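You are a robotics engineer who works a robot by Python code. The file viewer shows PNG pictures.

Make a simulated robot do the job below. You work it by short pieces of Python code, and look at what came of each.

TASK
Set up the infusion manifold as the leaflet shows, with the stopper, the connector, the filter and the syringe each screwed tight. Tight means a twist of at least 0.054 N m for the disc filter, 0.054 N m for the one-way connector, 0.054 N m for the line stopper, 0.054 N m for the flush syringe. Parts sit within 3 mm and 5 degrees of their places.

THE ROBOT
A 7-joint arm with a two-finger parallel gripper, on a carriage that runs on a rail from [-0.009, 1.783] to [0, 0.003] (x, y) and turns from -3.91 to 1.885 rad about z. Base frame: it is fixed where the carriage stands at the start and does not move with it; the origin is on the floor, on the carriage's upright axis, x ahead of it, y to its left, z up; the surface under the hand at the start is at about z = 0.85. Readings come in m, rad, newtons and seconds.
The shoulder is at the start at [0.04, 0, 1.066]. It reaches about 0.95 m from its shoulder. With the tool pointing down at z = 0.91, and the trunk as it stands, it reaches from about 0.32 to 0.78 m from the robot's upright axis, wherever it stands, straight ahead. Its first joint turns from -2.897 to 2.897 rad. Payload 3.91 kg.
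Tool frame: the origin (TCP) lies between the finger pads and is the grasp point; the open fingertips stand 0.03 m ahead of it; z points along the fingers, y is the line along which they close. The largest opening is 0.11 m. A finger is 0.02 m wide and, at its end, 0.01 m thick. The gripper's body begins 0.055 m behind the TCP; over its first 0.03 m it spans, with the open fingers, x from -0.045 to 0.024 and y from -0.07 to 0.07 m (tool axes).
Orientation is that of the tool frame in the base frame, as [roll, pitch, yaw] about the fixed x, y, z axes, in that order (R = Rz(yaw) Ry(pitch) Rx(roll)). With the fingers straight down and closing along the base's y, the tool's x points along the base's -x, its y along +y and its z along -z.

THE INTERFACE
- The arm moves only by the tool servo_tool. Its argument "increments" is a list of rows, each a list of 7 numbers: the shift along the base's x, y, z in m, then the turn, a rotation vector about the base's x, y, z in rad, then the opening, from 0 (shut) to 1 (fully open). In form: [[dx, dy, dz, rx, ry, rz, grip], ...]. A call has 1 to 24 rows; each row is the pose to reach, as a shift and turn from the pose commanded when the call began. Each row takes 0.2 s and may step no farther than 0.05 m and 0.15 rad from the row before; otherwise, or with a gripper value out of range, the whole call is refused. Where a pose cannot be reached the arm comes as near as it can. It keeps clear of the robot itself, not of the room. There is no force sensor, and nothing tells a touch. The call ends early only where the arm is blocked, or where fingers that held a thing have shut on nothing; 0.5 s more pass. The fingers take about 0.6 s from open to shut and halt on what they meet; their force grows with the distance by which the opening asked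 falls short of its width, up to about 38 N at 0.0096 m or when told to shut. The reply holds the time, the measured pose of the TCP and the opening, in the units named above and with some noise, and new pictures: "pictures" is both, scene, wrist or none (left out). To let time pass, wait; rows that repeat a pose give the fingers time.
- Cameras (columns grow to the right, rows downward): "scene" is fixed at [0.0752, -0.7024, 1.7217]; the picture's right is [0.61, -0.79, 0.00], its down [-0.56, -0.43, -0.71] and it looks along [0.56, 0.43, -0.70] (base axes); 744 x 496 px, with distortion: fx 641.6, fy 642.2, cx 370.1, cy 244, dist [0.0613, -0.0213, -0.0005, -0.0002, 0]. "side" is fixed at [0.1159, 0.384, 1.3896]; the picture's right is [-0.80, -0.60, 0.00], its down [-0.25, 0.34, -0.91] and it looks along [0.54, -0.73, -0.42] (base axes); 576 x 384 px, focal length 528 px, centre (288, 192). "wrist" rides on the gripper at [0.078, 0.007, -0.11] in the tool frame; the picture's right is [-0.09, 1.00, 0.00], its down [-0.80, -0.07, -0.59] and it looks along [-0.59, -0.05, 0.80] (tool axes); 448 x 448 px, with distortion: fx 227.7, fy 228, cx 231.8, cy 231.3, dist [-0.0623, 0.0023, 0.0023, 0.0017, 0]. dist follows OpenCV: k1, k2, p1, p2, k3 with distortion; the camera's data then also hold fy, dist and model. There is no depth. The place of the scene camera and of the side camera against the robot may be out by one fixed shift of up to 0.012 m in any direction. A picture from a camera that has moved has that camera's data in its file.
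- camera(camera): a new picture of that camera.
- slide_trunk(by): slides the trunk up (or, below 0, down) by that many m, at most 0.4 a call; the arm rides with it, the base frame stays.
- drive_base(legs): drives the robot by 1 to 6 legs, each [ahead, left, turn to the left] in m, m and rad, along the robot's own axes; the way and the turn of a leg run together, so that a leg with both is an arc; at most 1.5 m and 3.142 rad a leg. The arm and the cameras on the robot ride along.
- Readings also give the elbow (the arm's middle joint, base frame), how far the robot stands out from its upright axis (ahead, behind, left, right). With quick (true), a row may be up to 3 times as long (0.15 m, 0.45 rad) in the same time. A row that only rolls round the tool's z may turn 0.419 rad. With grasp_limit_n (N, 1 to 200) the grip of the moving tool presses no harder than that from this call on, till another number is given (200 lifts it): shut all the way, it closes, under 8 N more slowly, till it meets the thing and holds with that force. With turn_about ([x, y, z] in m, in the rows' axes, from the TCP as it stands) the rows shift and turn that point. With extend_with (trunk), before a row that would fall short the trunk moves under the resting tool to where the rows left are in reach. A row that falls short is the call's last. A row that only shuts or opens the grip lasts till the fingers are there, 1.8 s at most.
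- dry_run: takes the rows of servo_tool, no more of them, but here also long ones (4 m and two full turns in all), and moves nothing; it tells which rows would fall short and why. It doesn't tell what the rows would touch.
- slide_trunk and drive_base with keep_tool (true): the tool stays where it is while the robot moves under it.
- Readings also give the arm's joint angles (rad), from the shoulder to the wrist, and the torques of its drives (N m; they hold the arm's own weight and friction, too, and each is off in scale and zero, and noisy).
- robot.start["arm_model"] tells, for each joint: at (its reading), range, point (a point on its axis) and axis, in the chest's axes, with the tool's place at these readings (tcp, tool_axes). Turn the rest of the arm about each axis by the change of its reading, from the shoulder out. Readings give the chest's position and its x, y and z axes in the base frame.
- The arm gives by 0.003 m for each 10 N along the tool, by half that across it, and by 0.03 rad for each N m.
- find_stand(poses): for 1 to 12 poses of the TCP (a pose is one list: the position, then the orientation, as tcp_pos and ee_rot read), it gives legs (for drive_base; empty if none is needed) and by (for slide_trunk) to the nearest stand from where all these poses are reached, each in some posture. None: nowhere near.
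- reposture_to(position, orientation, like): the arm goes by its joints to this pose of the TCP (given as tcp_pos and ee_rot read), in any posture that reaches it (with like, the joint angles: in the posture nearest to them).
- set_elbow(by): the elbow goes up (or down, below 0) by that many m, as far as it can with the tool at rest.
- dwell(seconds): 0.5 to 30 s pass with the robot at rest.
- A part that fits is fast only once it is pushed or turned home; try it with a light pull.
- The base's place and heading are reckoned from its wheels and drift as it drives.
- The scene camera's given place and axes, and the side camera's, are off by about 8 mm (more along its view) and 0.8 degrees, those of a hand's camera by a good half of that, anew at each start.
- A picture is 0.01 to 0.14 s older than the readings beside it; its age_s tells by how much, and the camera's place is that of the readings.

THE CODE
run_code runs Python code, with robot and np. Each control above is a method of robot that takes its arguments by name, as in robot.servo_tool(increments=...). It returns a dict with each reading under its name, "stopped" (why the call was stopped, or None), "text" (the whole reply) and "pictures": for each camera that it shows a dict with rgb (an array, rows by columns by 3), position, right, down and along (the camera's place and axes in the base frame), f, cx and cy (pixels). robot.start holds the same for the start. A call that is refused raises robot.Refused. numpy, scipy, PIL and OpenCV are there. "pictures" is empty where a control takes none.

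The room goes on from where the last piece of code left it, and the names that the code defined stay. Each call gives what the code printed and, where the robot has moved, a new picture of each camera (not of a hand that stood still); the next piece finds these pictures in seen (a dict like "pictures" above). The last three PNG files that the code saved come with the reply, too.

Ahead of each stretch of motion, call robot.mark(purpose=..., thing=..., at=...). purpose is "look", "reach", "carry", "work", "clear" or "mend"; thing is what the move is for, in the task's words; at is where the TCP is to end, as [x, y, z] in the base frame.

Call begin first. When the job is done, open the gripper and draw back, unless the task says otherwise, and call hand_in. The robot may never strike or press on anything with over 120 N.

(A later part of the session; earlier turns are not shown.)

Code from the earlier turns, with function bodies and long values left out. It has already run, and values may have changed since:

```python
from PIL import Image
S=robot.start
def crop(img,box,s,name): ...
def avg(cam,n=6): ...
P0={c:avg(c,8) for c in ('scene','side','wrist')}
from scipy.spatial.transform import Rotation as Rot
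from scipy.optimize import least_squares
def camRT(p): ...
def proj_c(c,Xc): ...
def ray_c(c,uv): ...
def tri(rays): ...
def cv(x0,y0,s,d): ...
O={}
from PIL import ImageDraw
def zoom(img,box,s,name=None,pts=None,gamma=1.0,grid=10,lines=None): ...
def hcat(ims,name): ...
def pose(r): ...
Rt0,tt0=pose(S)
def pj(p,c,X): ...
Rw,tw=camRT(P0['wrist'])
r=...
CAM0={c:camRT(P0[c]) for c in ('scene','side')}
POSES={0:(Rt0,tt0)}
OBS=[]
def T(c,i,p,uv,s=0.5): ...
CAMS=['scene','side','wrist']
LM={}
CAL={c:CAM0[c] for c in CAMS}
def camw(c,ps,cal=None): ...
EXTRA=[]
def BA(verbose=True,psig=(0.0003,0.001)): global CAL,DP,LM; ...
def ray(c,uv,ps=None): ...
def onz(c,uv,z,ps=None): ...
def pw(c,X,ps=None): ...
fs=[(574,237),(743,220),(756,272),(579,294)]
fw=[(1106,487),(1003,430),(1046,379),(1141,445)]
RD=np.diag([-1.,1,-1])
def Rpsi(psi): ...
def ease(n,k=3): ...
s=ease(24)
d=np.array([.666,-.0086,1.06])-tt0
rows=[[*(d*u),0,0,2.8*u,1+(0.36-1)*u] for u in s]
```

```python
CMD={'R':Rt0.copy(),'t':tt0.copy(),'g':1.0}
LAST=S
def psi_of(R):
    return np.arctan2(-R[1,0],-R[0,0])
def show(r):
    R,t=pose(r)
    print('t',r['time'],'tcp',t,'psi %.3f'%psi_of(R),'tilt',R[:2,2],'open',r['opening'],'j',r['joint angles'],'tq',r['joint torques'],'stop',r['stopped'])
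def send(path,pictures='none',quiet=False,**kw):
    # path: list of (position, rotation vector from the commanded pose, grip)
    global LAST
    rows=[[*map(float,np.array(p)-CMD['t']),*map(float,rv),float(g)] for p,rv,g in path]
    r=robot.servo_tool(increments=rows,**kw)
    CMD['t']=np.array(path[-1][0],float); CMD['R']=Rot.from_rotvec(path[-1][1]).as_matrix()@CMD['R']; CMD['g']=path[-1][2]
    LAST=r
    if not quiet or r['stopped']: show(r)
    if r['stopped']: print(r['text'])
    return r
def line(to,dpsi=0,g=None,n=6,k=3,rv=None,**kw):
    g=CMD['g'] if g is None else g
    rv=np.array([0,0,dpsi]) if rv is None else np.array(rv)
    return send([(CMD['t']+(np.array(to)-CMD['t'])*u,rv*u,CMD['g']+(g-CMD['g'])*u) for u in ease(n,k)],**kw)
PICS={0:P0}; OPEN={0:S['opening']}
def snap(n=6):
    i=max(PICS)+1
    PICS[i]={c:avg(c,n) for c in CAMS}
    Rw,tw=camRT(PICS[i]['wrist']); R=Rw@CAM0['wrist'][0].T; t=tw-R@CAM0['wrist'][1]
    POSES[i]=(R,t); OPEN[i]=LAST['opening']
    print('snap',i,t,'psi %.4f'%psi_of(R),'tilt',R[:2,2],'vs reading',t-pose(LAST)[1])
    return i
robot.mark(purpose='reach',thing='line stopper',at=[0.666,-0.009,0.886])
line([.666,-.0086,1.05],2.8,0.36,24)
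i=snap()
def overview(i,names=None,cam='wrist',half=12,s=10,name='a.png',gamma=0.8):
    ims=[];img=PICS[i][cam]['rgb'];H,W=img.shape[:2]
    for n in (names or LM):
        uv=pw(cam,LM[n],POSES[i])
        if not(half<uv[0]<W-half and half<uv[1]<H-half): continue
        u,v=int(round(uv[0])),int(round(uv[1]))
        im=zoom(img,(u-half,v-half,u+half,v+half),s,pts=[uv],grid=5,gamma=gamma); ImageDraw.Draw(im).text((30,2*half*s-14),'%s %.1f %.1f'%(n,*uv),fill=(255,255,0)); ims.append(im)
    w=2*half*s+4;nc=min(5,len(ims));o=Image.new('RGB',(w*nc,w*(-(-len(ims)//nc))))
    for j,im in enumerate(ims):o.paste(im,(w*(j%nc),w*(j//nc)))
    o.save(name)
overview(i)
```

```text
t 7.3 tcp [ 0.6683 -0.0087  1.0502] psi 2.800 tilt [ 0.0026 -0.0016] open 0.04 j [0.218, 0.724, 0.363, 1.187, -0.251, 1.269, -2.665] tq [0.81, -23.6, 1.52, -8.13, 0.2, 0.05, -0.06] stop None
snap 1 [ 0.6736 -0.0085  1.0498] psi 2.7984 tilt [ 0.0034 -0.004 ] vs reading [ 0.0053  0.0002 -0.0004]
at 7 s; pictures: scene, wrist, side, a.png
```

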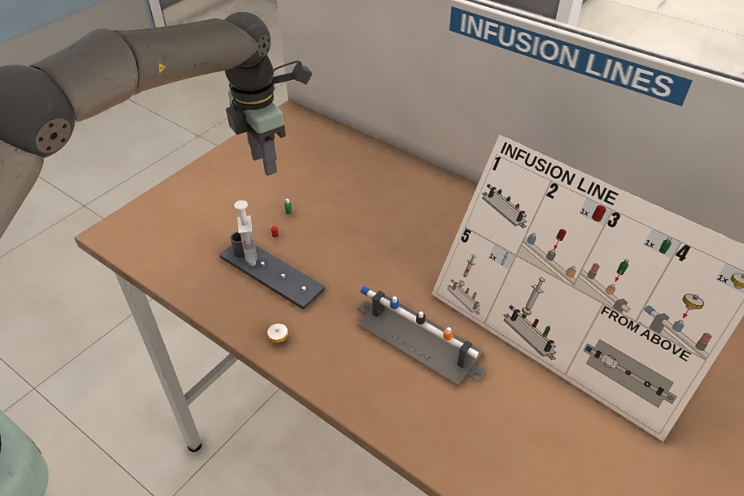

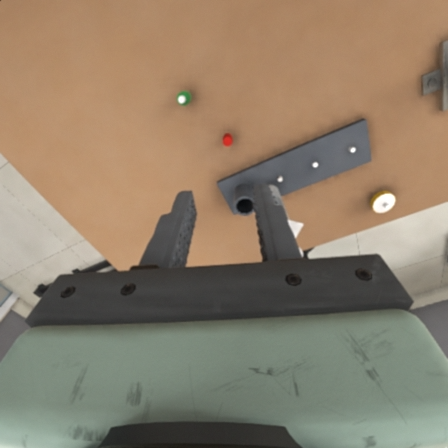

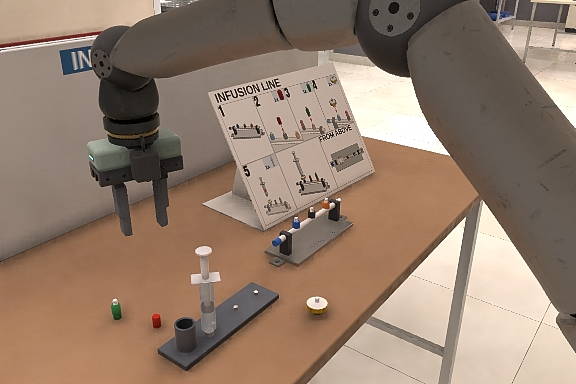

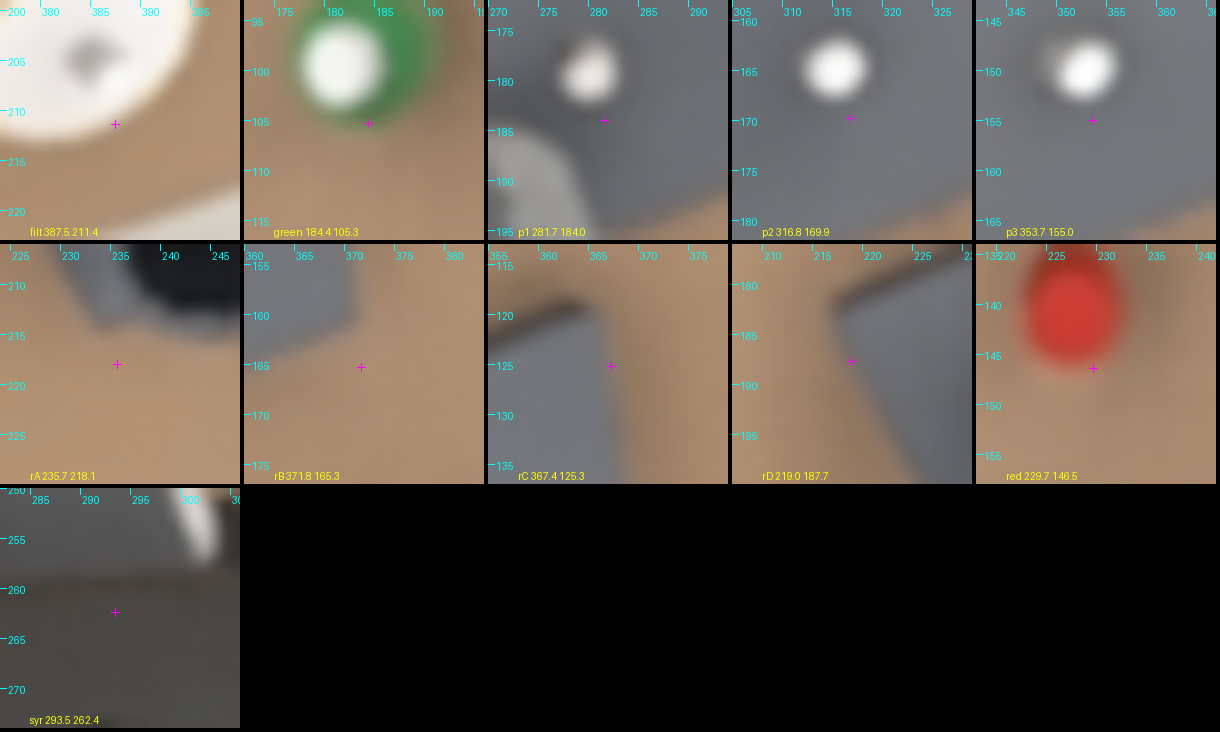

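```python
AM=S['arm_model']
def FK(r):
    q=np.array(r['joint angles'])-np.array(AM['at'])
    R=np.array(AM['tool_axes']).T; t=np.array(AM['tcp'])
    for j in range(6,-1,-1):
        a=np.array(AM['axis'][j]);Q=Rot.from_rotvec(a/np.linalg.norm(a)*q[j]).as_matrix();p=np.array(AM['point'][j])
        t=Q@(t-p)+p;R=Q@R
    A=np.array(r['chest axes']).T
    return A@R,A@t+np.array(r['chest position'])
print(LAST['text'])
print(FK(LAST),FK(S))
CAM0['wrist']=(CAM0['wrist'][0],np.array([.078,.007,-.11]))
def campose(p):
    Rw,tw=camRT(p); R=Rw@CAM0['wrist'][0].T; return R,tw-R@CAM0['wrist'][1]
for i in PICS: POSES[i]=campose(PICS[i]['wrist']); print(POSES[i][1])
def A(c,i,s=0.4,**d):
    for k,uv in d.items(): OBS.append((c,i,k,np.array(uv,float),s))
A('wrist',1,green=(181.5,99.5),p1=(280.1,179.6),p2=(315.3,164.9),p3=(353.2,150.0),red=(227.6,141.5),rA=(234.2,214.8),rB=(371.6,160.9),rC=(366.3,119.8),rD=(216.6,182.8))
A('wrist',1,0.8,filt=(386.8,206.5))
def fing(i): 
    h=OPEN[i]/2
    return np.array([[sx*0.01,sy*(h+o),0.03] for sy in(-1,1) for sx in(-1,1) for o in(0,0.01)])@POSES[i][0].T+POSES[i][1]
BA()
def fingview(i,name='b.png'):
    ims=[]
    for c,s in(('wrist',7),('side',8),('scene',10)):
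        uv=pw(c,fing(i),POSES[i]);lo=np.floor(uv.min(0)-6).astype(int);hi=np.ceil(uv.max(0)+6).astype(int)
        ims.append(zoom(PICS[i][c]['rgb'],(*lo,*hi),s,pts=uv,gamma=.6,grid=5))
    hcat(ims,name)
fingview(1);overview(1)
```

```text
time: 7.3
tcp_pos: [0.6683, -0.0087, 1.0502]
ee_rot: [3.141, -0.003, -0.342]
opening: 0.04
joint angles: [0.218, 0.724, 0.363, 1.187, -0.251, 1.269, -2.665]
joint torques: [0.81, -23.6, 1.52, -8.13, 0.2, 0.05, -0.06]
elbow: [0.3145, -0.0476, 1.3273]
joints allow a turn about the tool's z of: [6.283, -0.524]
trunk travel left (down, up): [-0.511, 0.079]
robot x, y, heading: [-0.0011, 0.0032, 0.002]
stands out: [0.765, 0.209, 1.994, 0.209]
chest position: [-0.0006, 0.0002, 1.0657]
chest axes: [[1.0, 0.0, 0.0001], [0.0, 1.0, -0.0001], [-0.0001, 0.0001, 1.0]]
(array([[ 0.942 , -0.3357,  0.004 ],
       [-0.3356, -0.942 , -0.0019],
       [ 0.0044,  0.0004, -1.    ]]), array([ 0.6677, -0.0092,  1.0514])) (array([[-1.    ,  0.0022,  0.0005],
       [ 0.0022,  1.    ,  0.    ],
       [-0.0005,  0.    , -1.    ]]), array([ 0.4886, -0.0552,  1.1975]))
[ 0.4905 -0.0533  1.1973]
[ 0.6702 -0.0082  1.05  ]
cost 15.960776542114196 n 97
scene [-0.0017 -0.0021  0.0024 -0.0007  0.0005 -0.0042] sd [0.0037 0.0027 0.0029 0.0027 0.004  0.0042]
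side [-0.0034 -0.0028 -0.0063  0.0064  0.0024 -0.01  ] sd [0.0031 0.0028 0.0033 0.0023 0.0024 0.0024]
wrist [-0.0038  0.0041 -0.0013 -0.0031  0.0042  0.0032] sd [0.003  0.0019 0.0026 0.0006 0.0004 0.0005]
black [ 0.6347 -0.3697  0.918 ] [1.2049 1.4953 1.8457]
blue [ 0.6343 -0.3181  0.918 ] [1.1629 1.3504 1.8497]
filt [ 0.4939 -0.183   0.8773] [0.9527 0.9353 1.6625]
green [0.7339 0.0159 0.8831] [0.6261 0.6747 2.2315]
mA [ 0.5953 -0.2719  0.8551] [1.2791 1.3941 2.1488]
mB [ 0.5969 -0.4675  0.8552] [1.6689 2.1262 2.1533]
orange [ 0.6352 -0.4214  0.918 ] [1.4061 1.7685 1.8607]
p1 [ 0.5923 -0.0521  0.8647] [0.647  0.5518 1.7488]
p2 [ 0.593  -0.1017  0.8647] [0.6524 0.6091 1.7337]
p3 [ 0.5934 -0.1516  0.8647] [0.7153 0.7619 1.7342]
rA [0.5625 0.0305 0.8578] [0.7365 0.6371 1.7901]
rB [ 0.5646 -0.176   0.8578] [0.8455 0.9034 1.7795]
rC [ 0.6219 -0.1754  0.8578] [0.7571 0.9368 1.7916]
rD [0.6213 0.0313 0.8577] [0.6619 0.6612 1.8023]
red [ 0.6693 -0.0083  0.868 ] [0.5249 0.5337 2.054 ]
syr [ 0.5829 -0.0345  1.0037] [0.7101 0.5751 1.2987]
at 7 s; pictures: b.png, a.png
```

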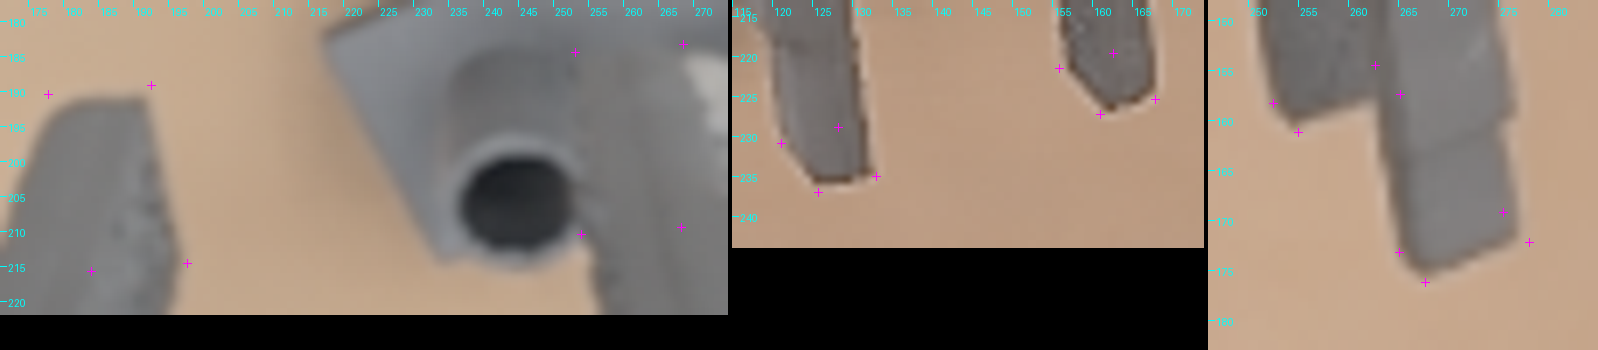

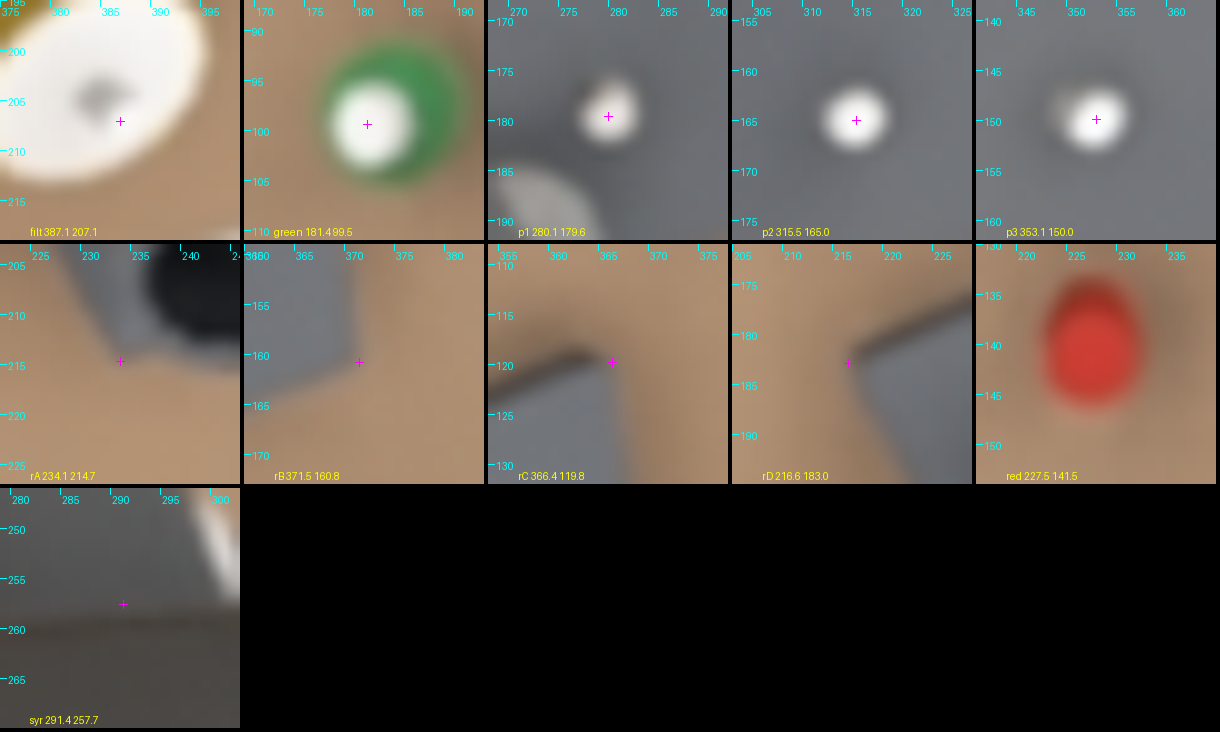

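```python
CAM0['wrist']=(RD.T@camRT(P0['wrist'])[0],np.array([.078,.007,-.11]))
for i in PICS: POSES[i]=campose(PICS[i]['wrist']); print(POSES[i][1],POSES[i][0][:,2],psi_of(POSES[i][0]))
CMD['R']=Rpsi(2.8)
BA(False); print(LM['red'])
def tip(i): return POSES[i][1]+0.03*POSES[i][0][:,2]
goal=LM['red']+[0,0,0.008]
line(CMD['t']+goal-tip(1),0,0.27,7)
i=snap(); fingview(i); overview(i)
```

```text
[ 0.4906 -0.0534  1.1974] [ 0. -0. -1.] 4.213315758640933e-16
[ 0.6701 -0.0081  1.0501] [ 0.003  -0.0022 -1.    ] 2.7999421016841195
[ 0.6693 -0.0081  0.8682]
t 9.2 tcp [ 0.6647 -0.0086  0.9061] psi 2.799 tilt [-0.0009 -0.0024] open 0.0302 j [0.213, 0.874, 0.332, 1.339, -0.307, 0.981, -2.62] tq [1.18, -25.61, 1.71, -6.87, 0.04, -0.05, -0.11] stop None
snap 2 [ 0.667  -0.0079  0.9065] psi 2.7995 tilt [-0.0015  0.0009] vs reading [0.0023 0.0007 0.0004]
at 9 s; pictures: scene, wrist, side, b.png, a.png
```

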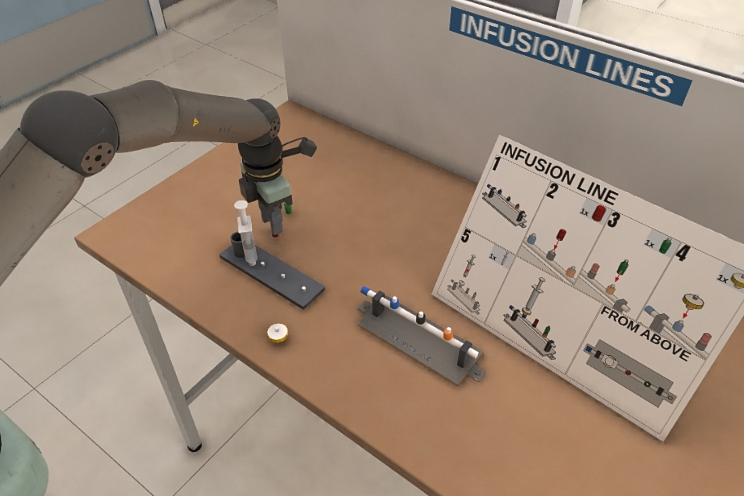

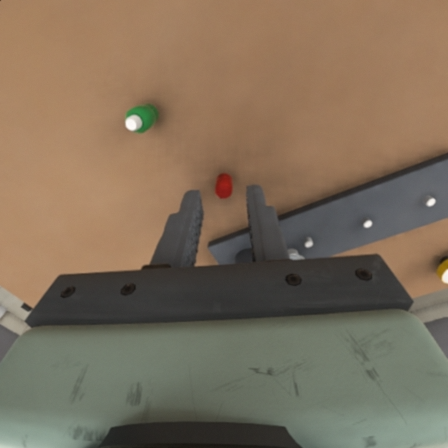

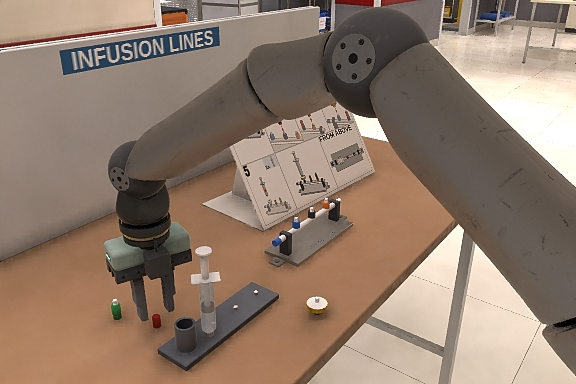

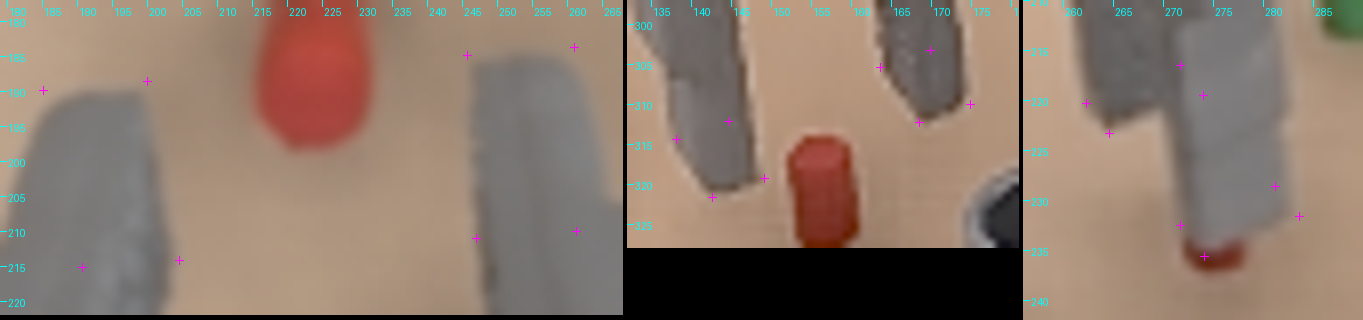

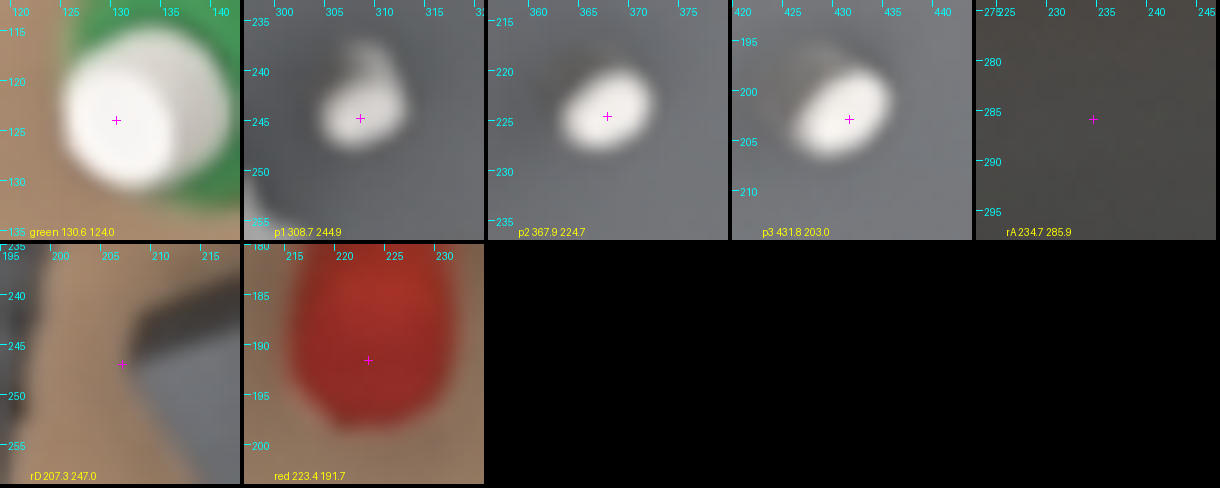

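```python
A('wrist',2,green=(130.7,124.7),p1=(309.0,244.2),p2=(367.9,224.0),p3=(431.0,202.3),red=(223.7,191.0),rD=(207.4,247.2))
T('wrist',2,[.01,-.0151,.03],(199.1,189.9));T('wrist',2,[.01,.0151,.03],(246.3,185.5))
T('wrist',1,[.01,-.02,.03],(196.8,190.6)) if False else None
T('side',1,[-.01,.02,.03],(132.8,235.0));T('side',1,[-.01,-.02,.03],(161.3,227.2),.7)
OBS.pop();OBS.pop()
for i in(1,2):
    print(i,[ (tuple(np.round((x-POSES[i][1])@POSES[i][0],3)),pw('side',x).round(1),pw('scene',x).round(1)) for x in fing(i)][::2])
BA()
hcat([zoom(PICS[2]['wrist']['rgb'],(160,160,290,275),8,gamma=.6,pts=pw('wrist',fing(2),POSES[2]))],'a.png')
zoom(PICS[2]['side']['rgb'],(105,290,180,335),14,'b.png',gamma=.8,grid=5,pts=pw('side',[LM['red'],[*LM['red'][:2],.85],LM['green'],[*LM['green'][:2],.85]]))
```

```text
1 [((np.float64(-0.01), np.float64(-0.02), np.float64(0.03)), array([133.1, 235.1]), array([255. , 161.3])), ((np.float64(0.01), np.float64(-0.02), np.float64(0.03)), array([128.4, 229. ]), array([265.2, 157.5])), ((np.float64(-0.01), np.float64(0.02), np.float64(0.03)), array([161.2, 227.3]), array([265.1, 173.3])), ((np.float64(0.01), np.float64(0.02), np.float64(0.03)), array([156.1, 221.6]), array([275.5, 169.3]))]
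2 [((np.float64(-0.01), np.float64(-0.015), np.float64(0.03)), array([149.2, 319.3]), array([264.6, 223.4])), ((np.float64(0.01), np.float64(-0.015), np.float64(0.03)), array([144.6, 312.2]), array([274.1, 219.5])), ((np.float64(-0.01), np.float64(0.015), np.float64(0.03)), array([168.6, 312.4]), array([271.8, 232.6])), ((np.float64(0.01), np.float64(0.015), np.float64(0.03)), array([163.7, 305.5]), array([281.3, 228.6]))]
cost 22.120662302546524 n 113
scene [-0.0028 -0.0028  0.002   0.0001 -0.0003 -0.0029] sd [0.0028 0.0026 0.0027 0.0026 0.0037 0.0027]
side [-0.0042 -0.0036 -0.0075  0.0059  0.0022 -0.0093] sd [0.0026 0.0027 0.0027 0.002  0.0021 0.0017]
wrist [-0.0037  0.0047 -0.002  -0.003   0.004   0.0033] sd [0.0019 0.0017 0.0026 0.0004 0.0004 0.0004]
black [ 0.6352 -0.37    0.9175] [1.1604 1.0041 1.234 ]
blue [ 0.6347 -0.3183  0.9175] [1.1252 0.9733 1.2407]
filt [ 0.494  -0.1832  0.8769] [0.7999 0.7771 1.141 ]
green [0.7338 0.0163 0.8828] [0.3713 0.5574 1.1471]
mA [ 0.5956 -0.2721  0.8546] [1.2387 1.1208 1.5111]
mB [ 0.5973 -0.468   0.8546] [1.6237 1.5206 1.5169]
orange [ 0.6357 -0.4218  0.9175] [1.3606 1.2197 1.2556]
p1 [ 0.5923 -0.0524  0.864 ] [0.532  0.3864 0.8318]
p2 [ 0.5931 -0.102   0.864 ] [0.5427 0.4124 0.8079]
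p3 [ 0.5936 -0.1517  0.864 ] [0.6203 0.4977 0.813 ]
rA [0.5624 0.0306 0.8574] [0.6725 0.5909 0.9338]
rB [ 0.5647 -0.1762  0.8574] [0.7664 0.6412 0.9111]
rC [ 0.6221 -0.1756  0.8573] [0.715  0.6255 0.9393]
rD [0.621  0.0315 0.8574] [0.5554 0.4692 0.9232]
red [ 0.6694 -0.0083  0.8672] [0.4273 0.3802 1.0339]
syr [ 0.5829 -0.0345  1.0034] [0.7025 0.5562 0.9232]
  big wrist 0 [-0.01   0.055  0.03 ] [-0.3794  1.018 ]
at 9 s; pictures: a.png, b.png
```

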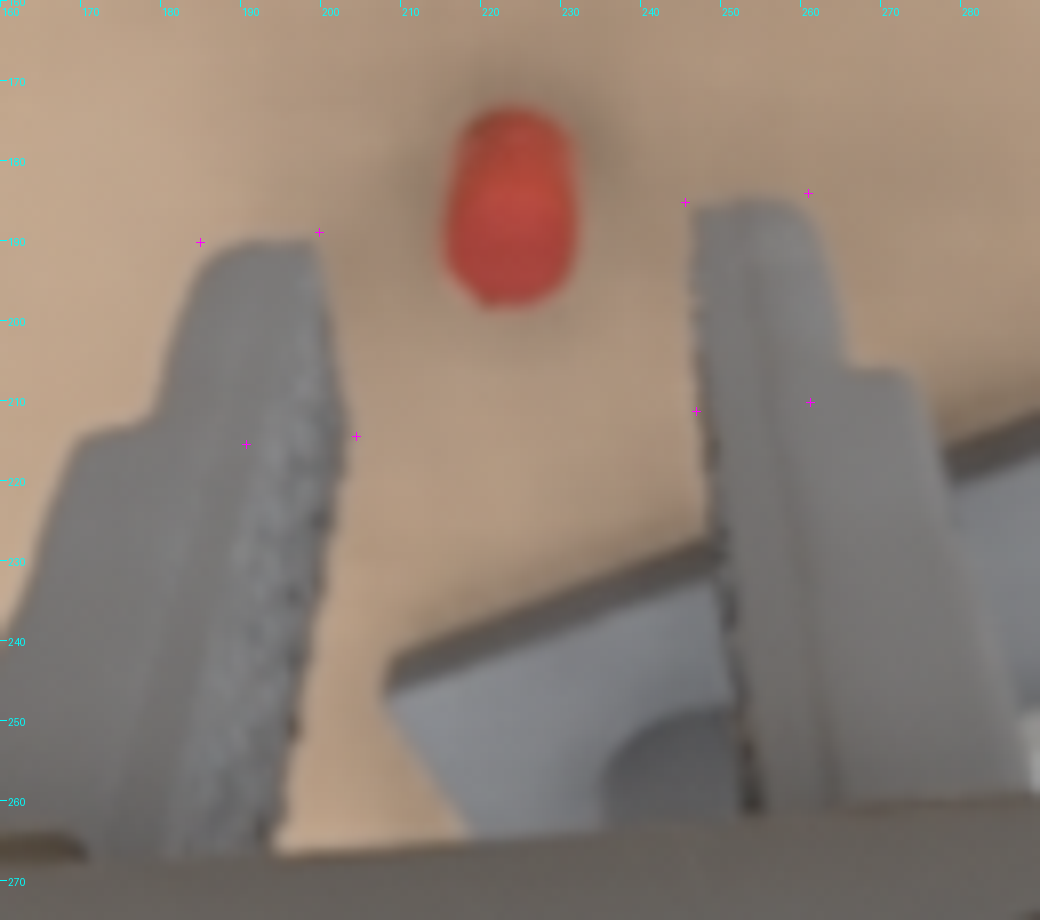

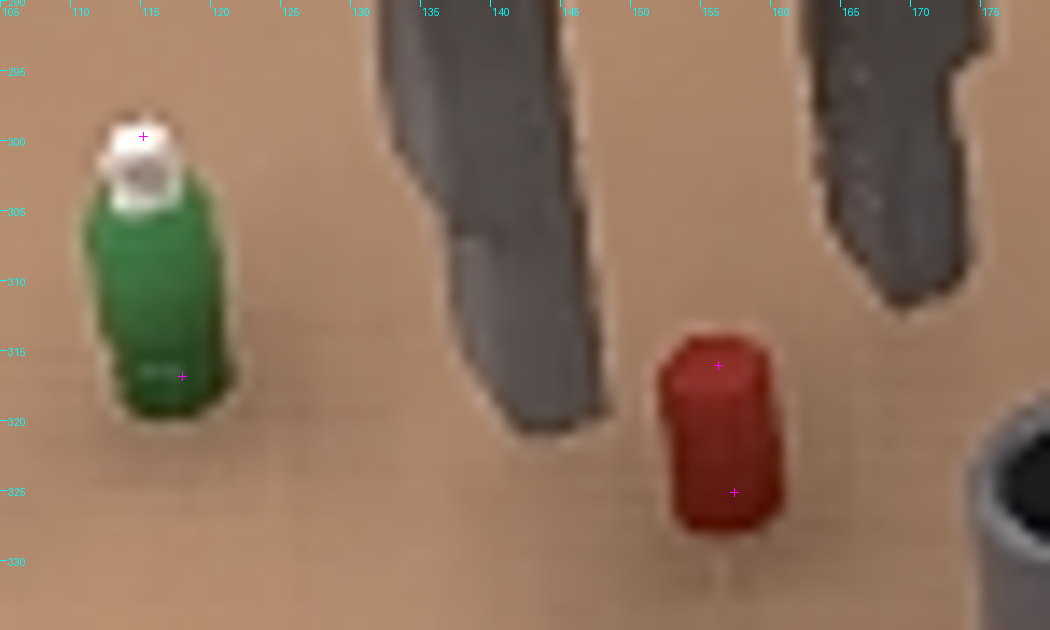

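```python
def now():
    return campose(robot.camera(camera='wrist')['pictures']['wrist'])
def tipnow():
    R,t=now(); return t+0.03*R[:,2]
goal=np.array([*LM['red'][:2],0.8555])
line(CMD['t']+goal-tip(2),0,0.2,4,2)
e=goal-tipnow(); print('err',e, 'tool',e@now()[0])
if np.linalg.norm(e[:2])<0.001:
    send([(CMD['t'],[0,0,0],0)],grasp_limit_n=12)
i=snap()
zoom(PICS[i]['wrist']['rgb'],(180,160,270,250),9,'a.png',gamma=.6,pts=pw('wrist',[*fing(i),POSES[i][1]+POSES[i][0][:,2]*0.0185],POSES[i]))
zoom(PICS[i]['side']['rgb'],(125,290,190,335),12,'b.png',gamma=.8,grid=5)
```

```text
t 10.3 tcp [ 0.6696 -0.0093  0.8857] psi 2.799 tilt [-0.0009 -0.0024] open 0.0231 j [0.208, 0.913, 0.326, 1.325, -0.318, 0.956, -2.616] tq [0.65, -26.48, 1.92, -7.41, 0.07, -0.1, -0.17] stop None
err [-0.0006 -0.0005  0.0007] tool [-0.0004  0.0006 -0.0007]
t 11.5 tcp [ 0.6695 -0.0093  0.886 ] psi 2.799 tilt [-0.0009 -0.0024] open 0.012 j [0.208, 0.913, 0.326, 1.325, -0.318, 0.956, -2.616] tq [0.7, -25.95, 1.82, -7.23, 0.09, 0.0, -0.12] stop None
snap 3 [ 0.67   -0.0079  0.8851] psi 2.7990 tilt [-0.0022  0.001 ] vs reading [ 0.0005  0.0014 -0.0009]
at 12 s; pictures: scene, wrist, side, a.png, b.png
```

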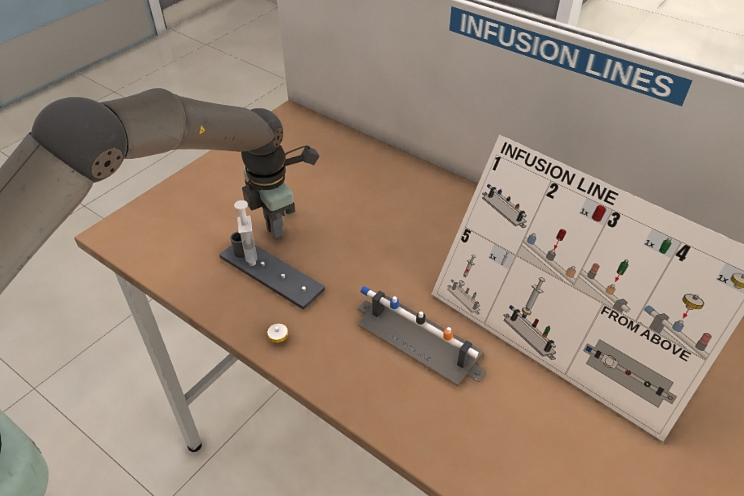

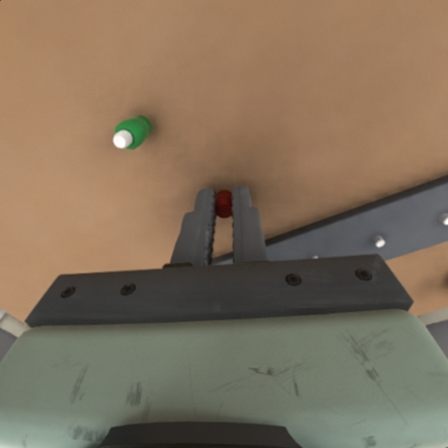

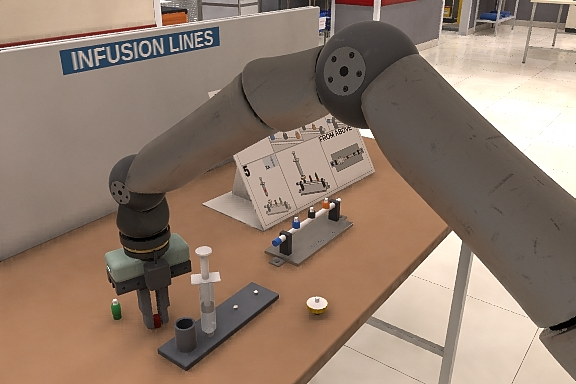

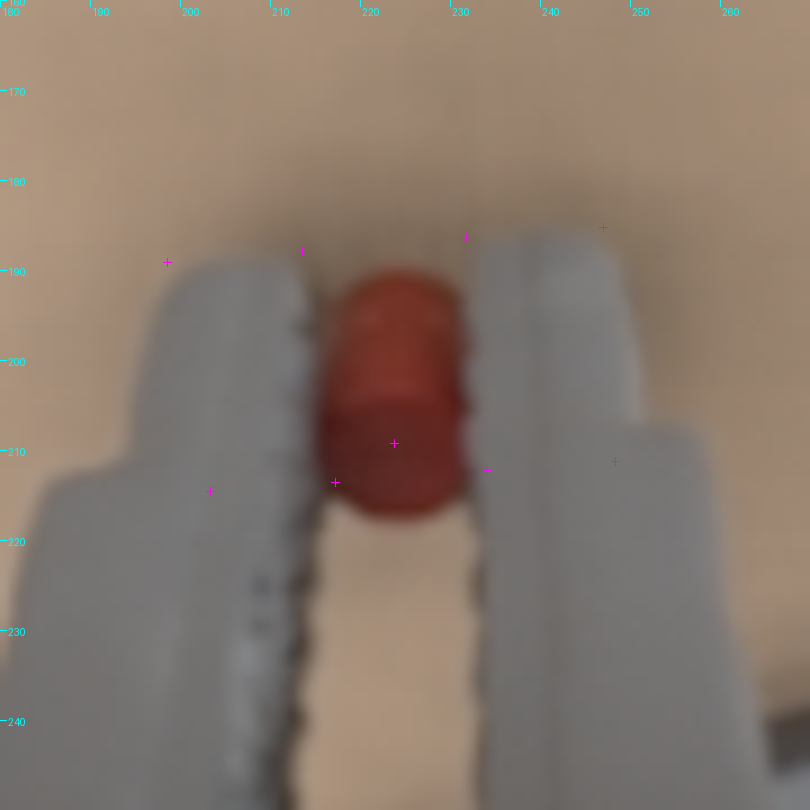

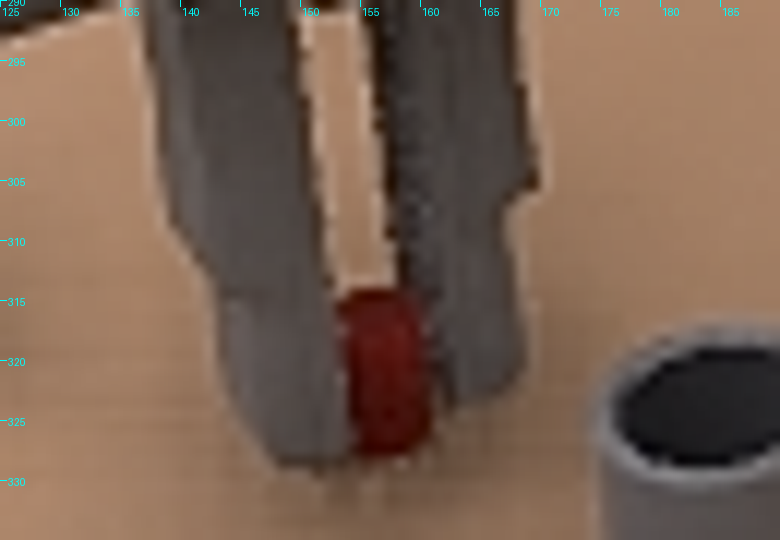

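```python
from math import comb
def bez(pts,dpsi=0,g=None,n=14,k=3,rs=(0.2,0.95),gs=(0.2,0.9),**kw):
    P=np.array([CMD['t'],*pts],float);m=len(P)-1
    u=np.linspace(0,1,400)[:,None]
    C=sum(comb(m,j)*u**j*(1-u)**(m-j)*P[j] for j in range(m+1))
    L=np.r_[0,np.cumsum(np.linalg.norm(np.diff(C,axis=0),axis=1))]
    g=CMD['g'] if g is None else g
    path=[]
    for j,s in enumerate(ease(n,k)):
        p=np.array([np.interp(s*L[-1],L,C[:,a]) for a in range(3)]);f=(j+1)/n
        path.append((p,[0,0,dpsi*np.clip((f-rs[0])/(rs[1]-rs[0]),0,1)],CMD['g']+(g-CMD['g'])*np.clip((f-gs[0])/(gs[1]-gs[0]),0,1)))
    return path
A('wrist',3,0.5,green=(121.0,140.6)) if False else None
OFF=POSES[3][1]-CMD['t']; print(OFF)
tgt=LM['black']+[0,0,0.0356+0.028]-OFF
c=CMD['t']
path=bez([c+[0.005,0,.16],c+[0.01,0,.17],tgt+[0,0,.06],tgt],2.25-2.8,n=16,k=4,rs=(0.3,0.9))
for p in path: print(p[0],p[1][2])
robot.mark(purpose='carry',thing='line stopper',at=[0.635,-0.370,0.947])
send(path)
i=snap(); overview(i,['blue','black','orange','mA','mB','filt','p3','p2'],half=15)
```

```text
[0.0025 0.001  0.0001]
[ 0.6678 -0.0089  0.8944] -0.0
[ 0.6684 -0.009   0.913 ] -0.0
[ 0.6694 -0.0103  0.941 ] -0.0
[ 0.6702 -0.0175  0.9775] -0.0
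[ 0.6694 -0.0385  1.0078] -0.011458333333333338
[ 0.6667 -0.0714  1.0248] -0.06874999999999998
[ 0.6631 -0.1077  1.0323] -0.1260416666666666
[ 0.6592 -0.1448  1.035 ] -0.18333333333333326
[ 0.6551 -0.1819  1.0347] -0.2406249999999999
[ 0.6509 -0.2189  1.0323] -0.29791666666666655
[ 0.6466 -0.2558  1.0279] -0.3552083333333332
[ 0.6422 -0.2923  1.0215] -0.4124999999999998
[ 0.6379 -0.3282  1.0122] -0.46979166666666644
[ 0.6348 -0.3538  1.0015] -0.527083333333333
[ 0.633  -0.3681  0.9898] -0.5499999999999998
[ 0.6327 -0.371   0.9811] -0.5499999999999998
t 15.2 tcp [ 0.6359 -0.3731  0.9821] psi 2.250 tilt [ 0.0025 -0.0057] open 0.0121 j [0.637, 1.025, 0.209, 0.785, -0.187, 1.34, -2.735] tq [0.66, -28.74, 0.66, -7.98, 0.08, -0.12, -0.11] stop None
snap 4 [ 0.6369 -0.3703  0.9823] psi 2.2497 tilt [ 0.003 -0.002] vs reading [0.001  0.0028 0.0002]
at 15 s; pictures: scene, wrist, side, a.png
```

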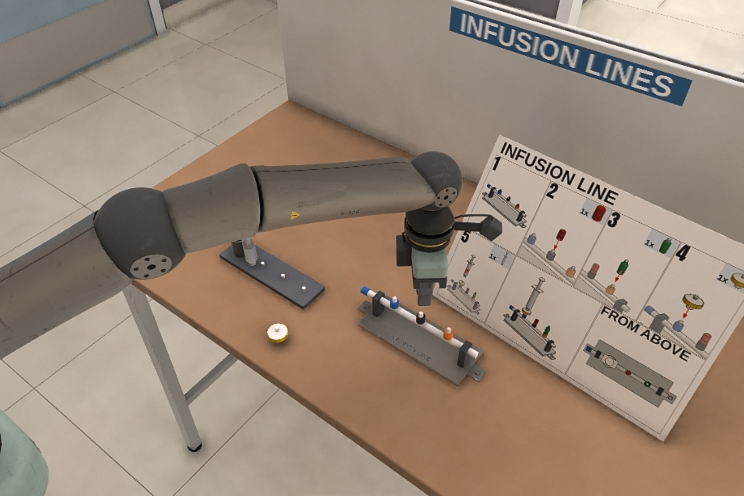

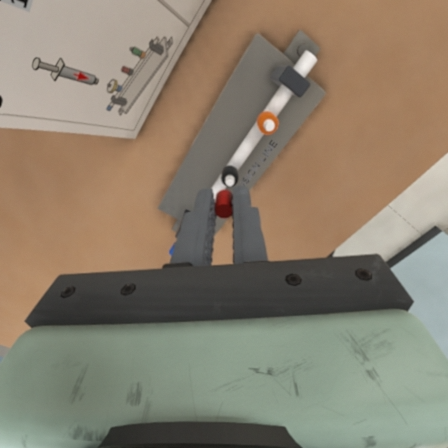

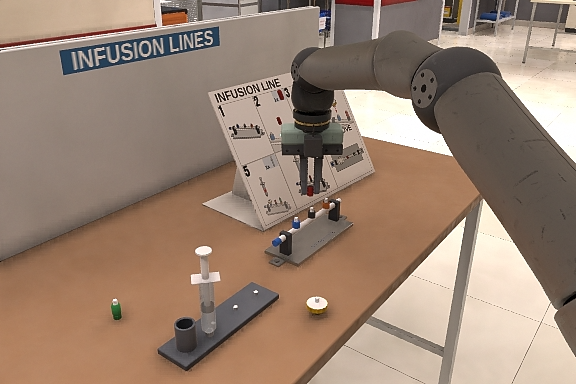

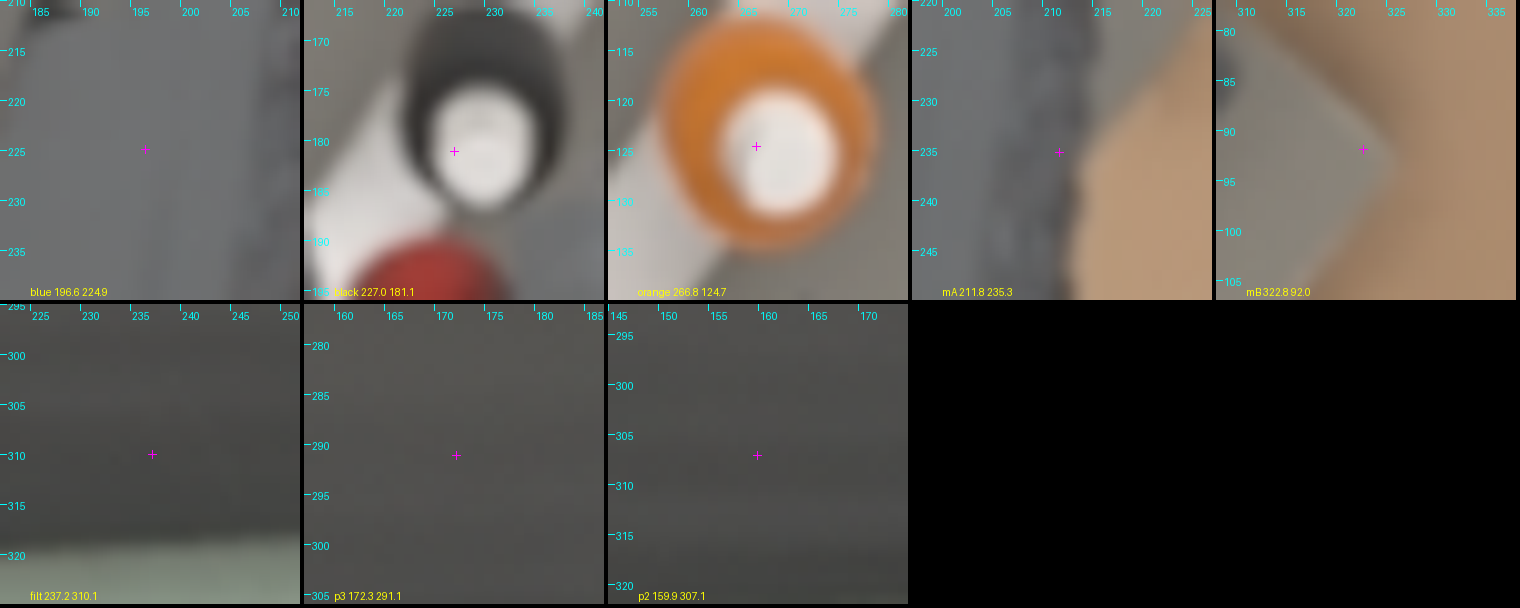

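```python
def circ(c,r,ax=np.array([0,0,1.]),n=32):
    a=np.cross(ax,[1,0,0]);a/=np.linalg.norm(a);b=np.cross(ax,a);t=np.linspace(0,2*np.pi,n+1)[:,None]
    return np.array(c)+r*(np.cos(t)*a+np.sin(t)*b)
def tl(i,p): return np.array(p)@POSES[i][0].T+POSES[i][1]
pts=[*fing(4),tl(4,[-.0004,0,.0179]),tl(4,[-.0004,0,.0356]),LM['black'],LM['blue'],LM['orange']]
zoom(PICS[4]['side']['rgb'],(285,170,340,232),16,'a.png',gamma=.7,grid=5,pts=pw('side',pts))
zoom(PICS[4]['scene']['rgb'],(385,275,460,345),14,'b.png',gamma=.7,grid=5,pts=pw('scene',pts))
zoom(PICS[4]['wrist']['rgb'],(150,20,340,240),5,'c.png',gamma=.8,grid=10,pts=pw('wrist',pts,POSES[4]))
```

```text
at 15 s; pictures: a.png, b.png, c.png
```

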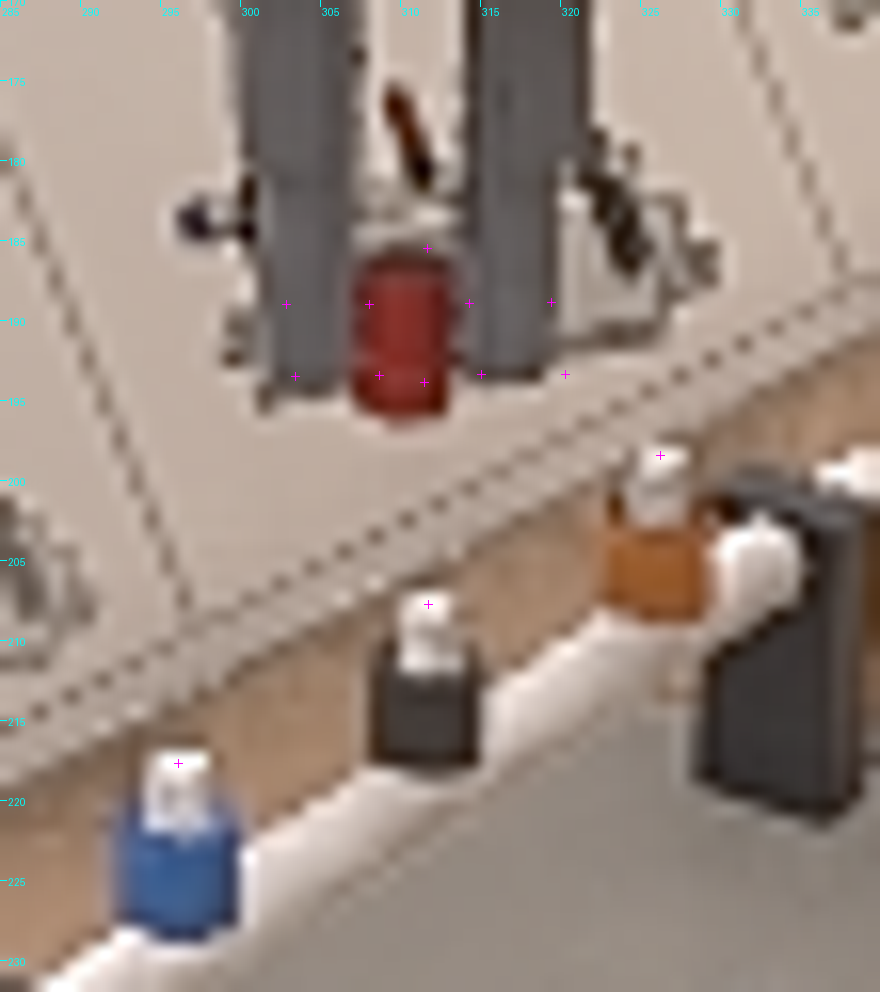

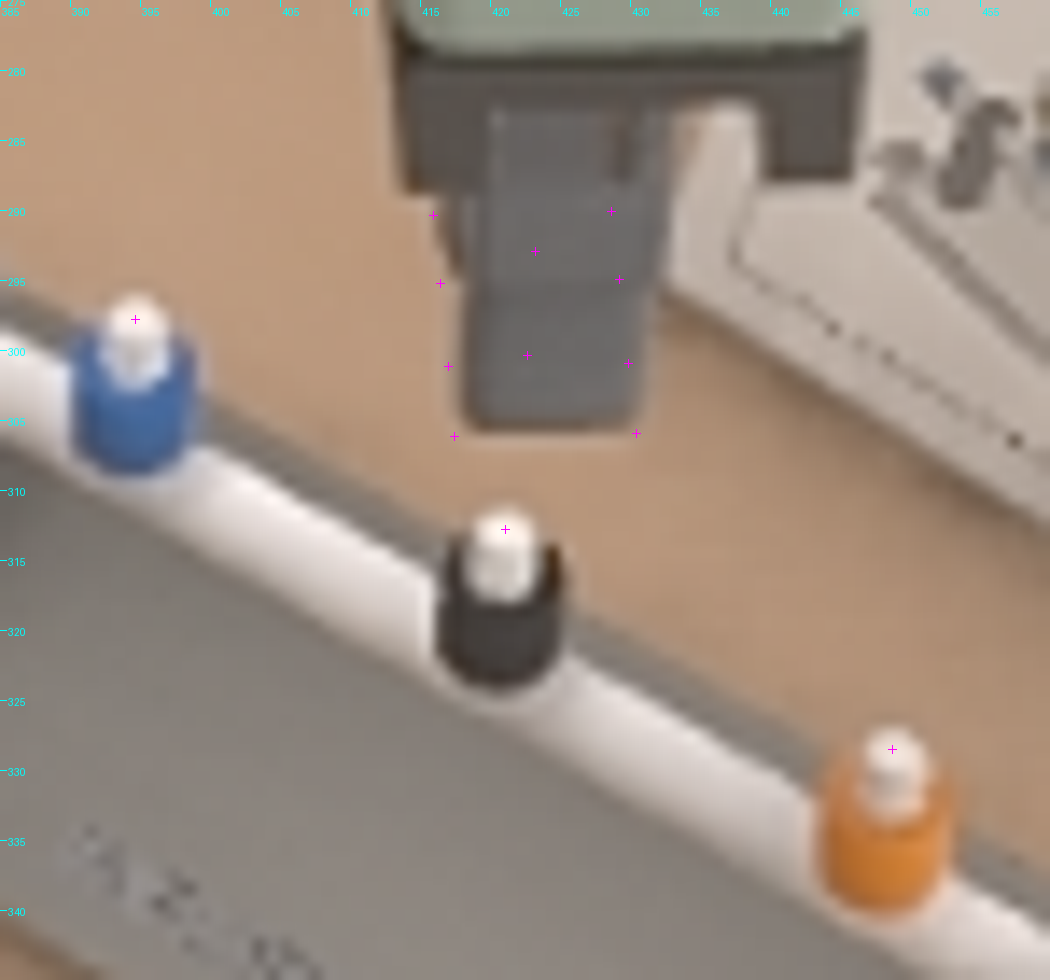

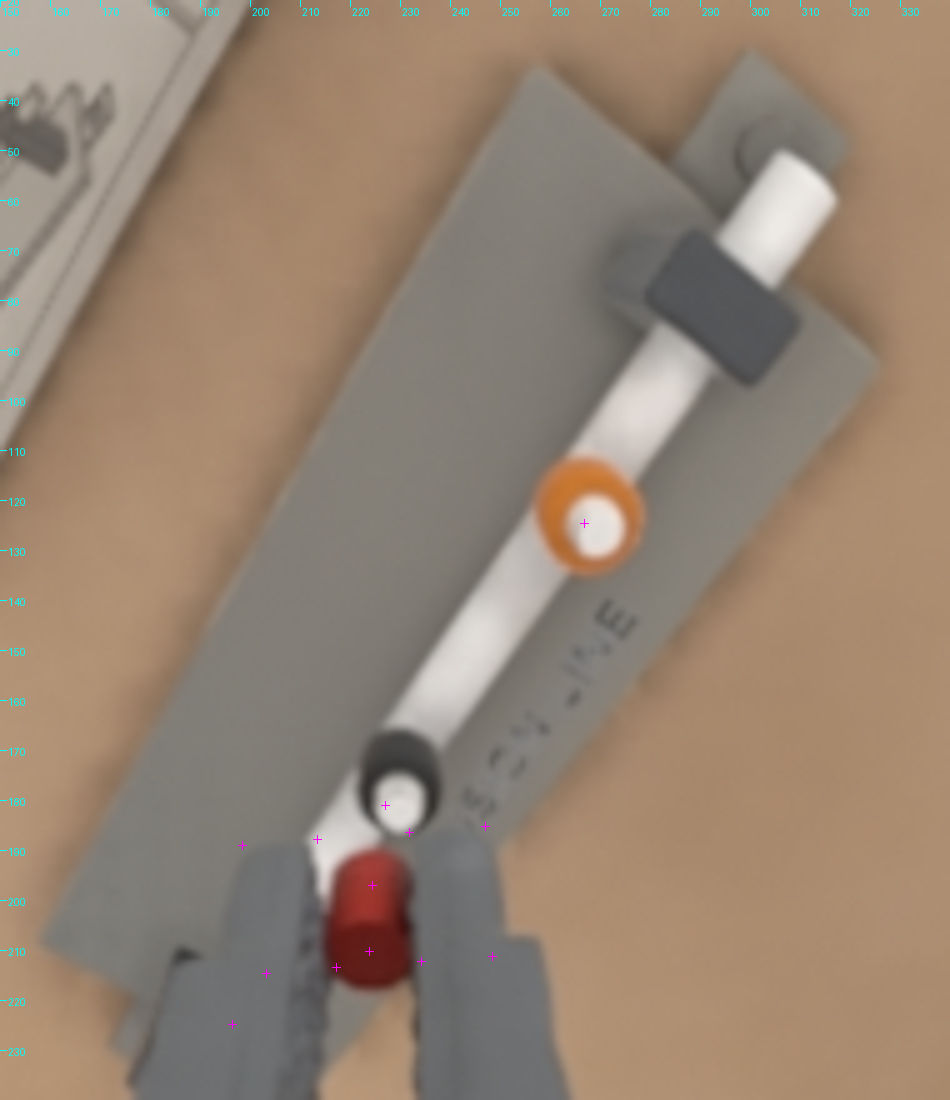

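```python
A('wrist',4,0.3,black=(230.1,182.3),orange=(270.2,126.2)); A('wrist',4,0.6,mB=(326.5,93.3))
T('side',4,[-.0004,0,.0356],(310.1,194.8),.3);T('side',4,[-.0004,0,.0179],(310.3,186.5),.3)
T('scene',4,[0,.016,.03],(424.25,306.0),.3)
T('side',3,[-.0004,0,.0179],(156.1,316.2),.4)
T('side',1,[-.01,-.02,.03],(132.8,235.0));T('side',1,[-.01,.02,.03],(161.5,227.2),.7);T('scene',1,[0,.03,.03],(272.3,173.9),.5)
T('side',2,[-.01,-.0151,.03],(148.7,319.7));T('side',2,[-.01,.0151,.03],(168.9,312.4),.7)
A('wrist',3,0.4,red=(223.8,210.2))
BA(psig=(0.0015,0.003))
def rel(i,n): return (LM[n]-DP[i][1])@DP[i][0]
for i in POSES: print(i,DP[i][1]-POSES[i][1],Rot.from_matrix(DP[i][0]@POSES[i][0].T).as_rotvec())
print(rel(4,'black'),rel(3,'red'),DP[4][0][:,2])
```

```text
cost 25.68740836006114 n 139
scene [-0.0021 -0.0024  0.0026  0.0003  0.0009 -0.0049] sd [0.003  0.0032 0.0027 0.0035 0.0034 0.0033]
side [-0.0029 -0.002  -0.0059  0.0064  0.0027 -0.0101] sd [0.0028 0.0031 0.0026 0.0028 0.0023 0.0025]
wrist [-0.0041  0.0048 -0.0015 -0.0029  0.0041  0.0031] sd [0.0028 0.0027 0.0024 0.0005 0.0005 0.0005]
black [ 0.6343 -0.37    0.9183] [1.1156 1.0811 1.1024]
blue [ 0.6339 -0.3186  0.9183] [1.1009 1.0766 1.114 ]
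filt [ 0.4937 -0.1833  0.8777] [1.0087 1.0145 1.196 ]
green [0.7335 0.0159 0.8837] [0.8528 0.8896 1.1329]
mA [ 0.5948 -0.272   0.8558] [1.296  1.2605 1.3914]
mB [ 0.596  -0.4676  0.8559] [1.3897 1.339  1.3909]
orange [ 0.6348 -0.4213  0.9183] [1.2122 1.157  1.1224]
p1 [ 0.592  -0.0525  0.8648] [0.8556 0.8055 0.9755]
p2 [ 0.5928 -0.1021  0.8648] [0.8343 0.7989 0.9535]
p3 [ 0.5931 -0.1518  0.8648] [0.8663 0.8386 0.9612]
rA [0.5623 0.0303 0.8582] [0.9852 0.9551 0.9948]
rB [ 0.5643 -0.1763  0.8582] [0.9731 0.9519 0.9745]
rC [ 0.6217 -0.1757  0.8581] [0.9427 0.9296 0.9981]
rD [0.6209 0.0312 0.8581] [0.8997 0.8769 0.9893]
red [ 0.6692 -0.0085  0.868 ] [0.8286 0.805  1.0367]
syr [ 0.5827 -0.0349  1.0038] [0.9926 0.893  1.0538]
0 [-0.0002 -0.0004 -0.0001] [ 0.0001  0.0001 -0.0008]
1 [-0.0004  0.      0.0005] [-0.0004 -0.0007  0.0002]
2 [-0.0003 -0.      0.0004] [-0.0018  0.0011 -0.0012]
3 [-0.0004 -0.0008  0.0008] [-0.0001  0.      0.    ]
4 [ 0.0012  0.0012 -0.0013] [ 0.0008 -0.0006  0.0001]
[-0.0019  0.0036  0.0628] [-0.0004  0.      0.0179] [ 0.0036 -0.0012 -1.    ]
at 15 s; pictures: none, as the robot has not moved
```

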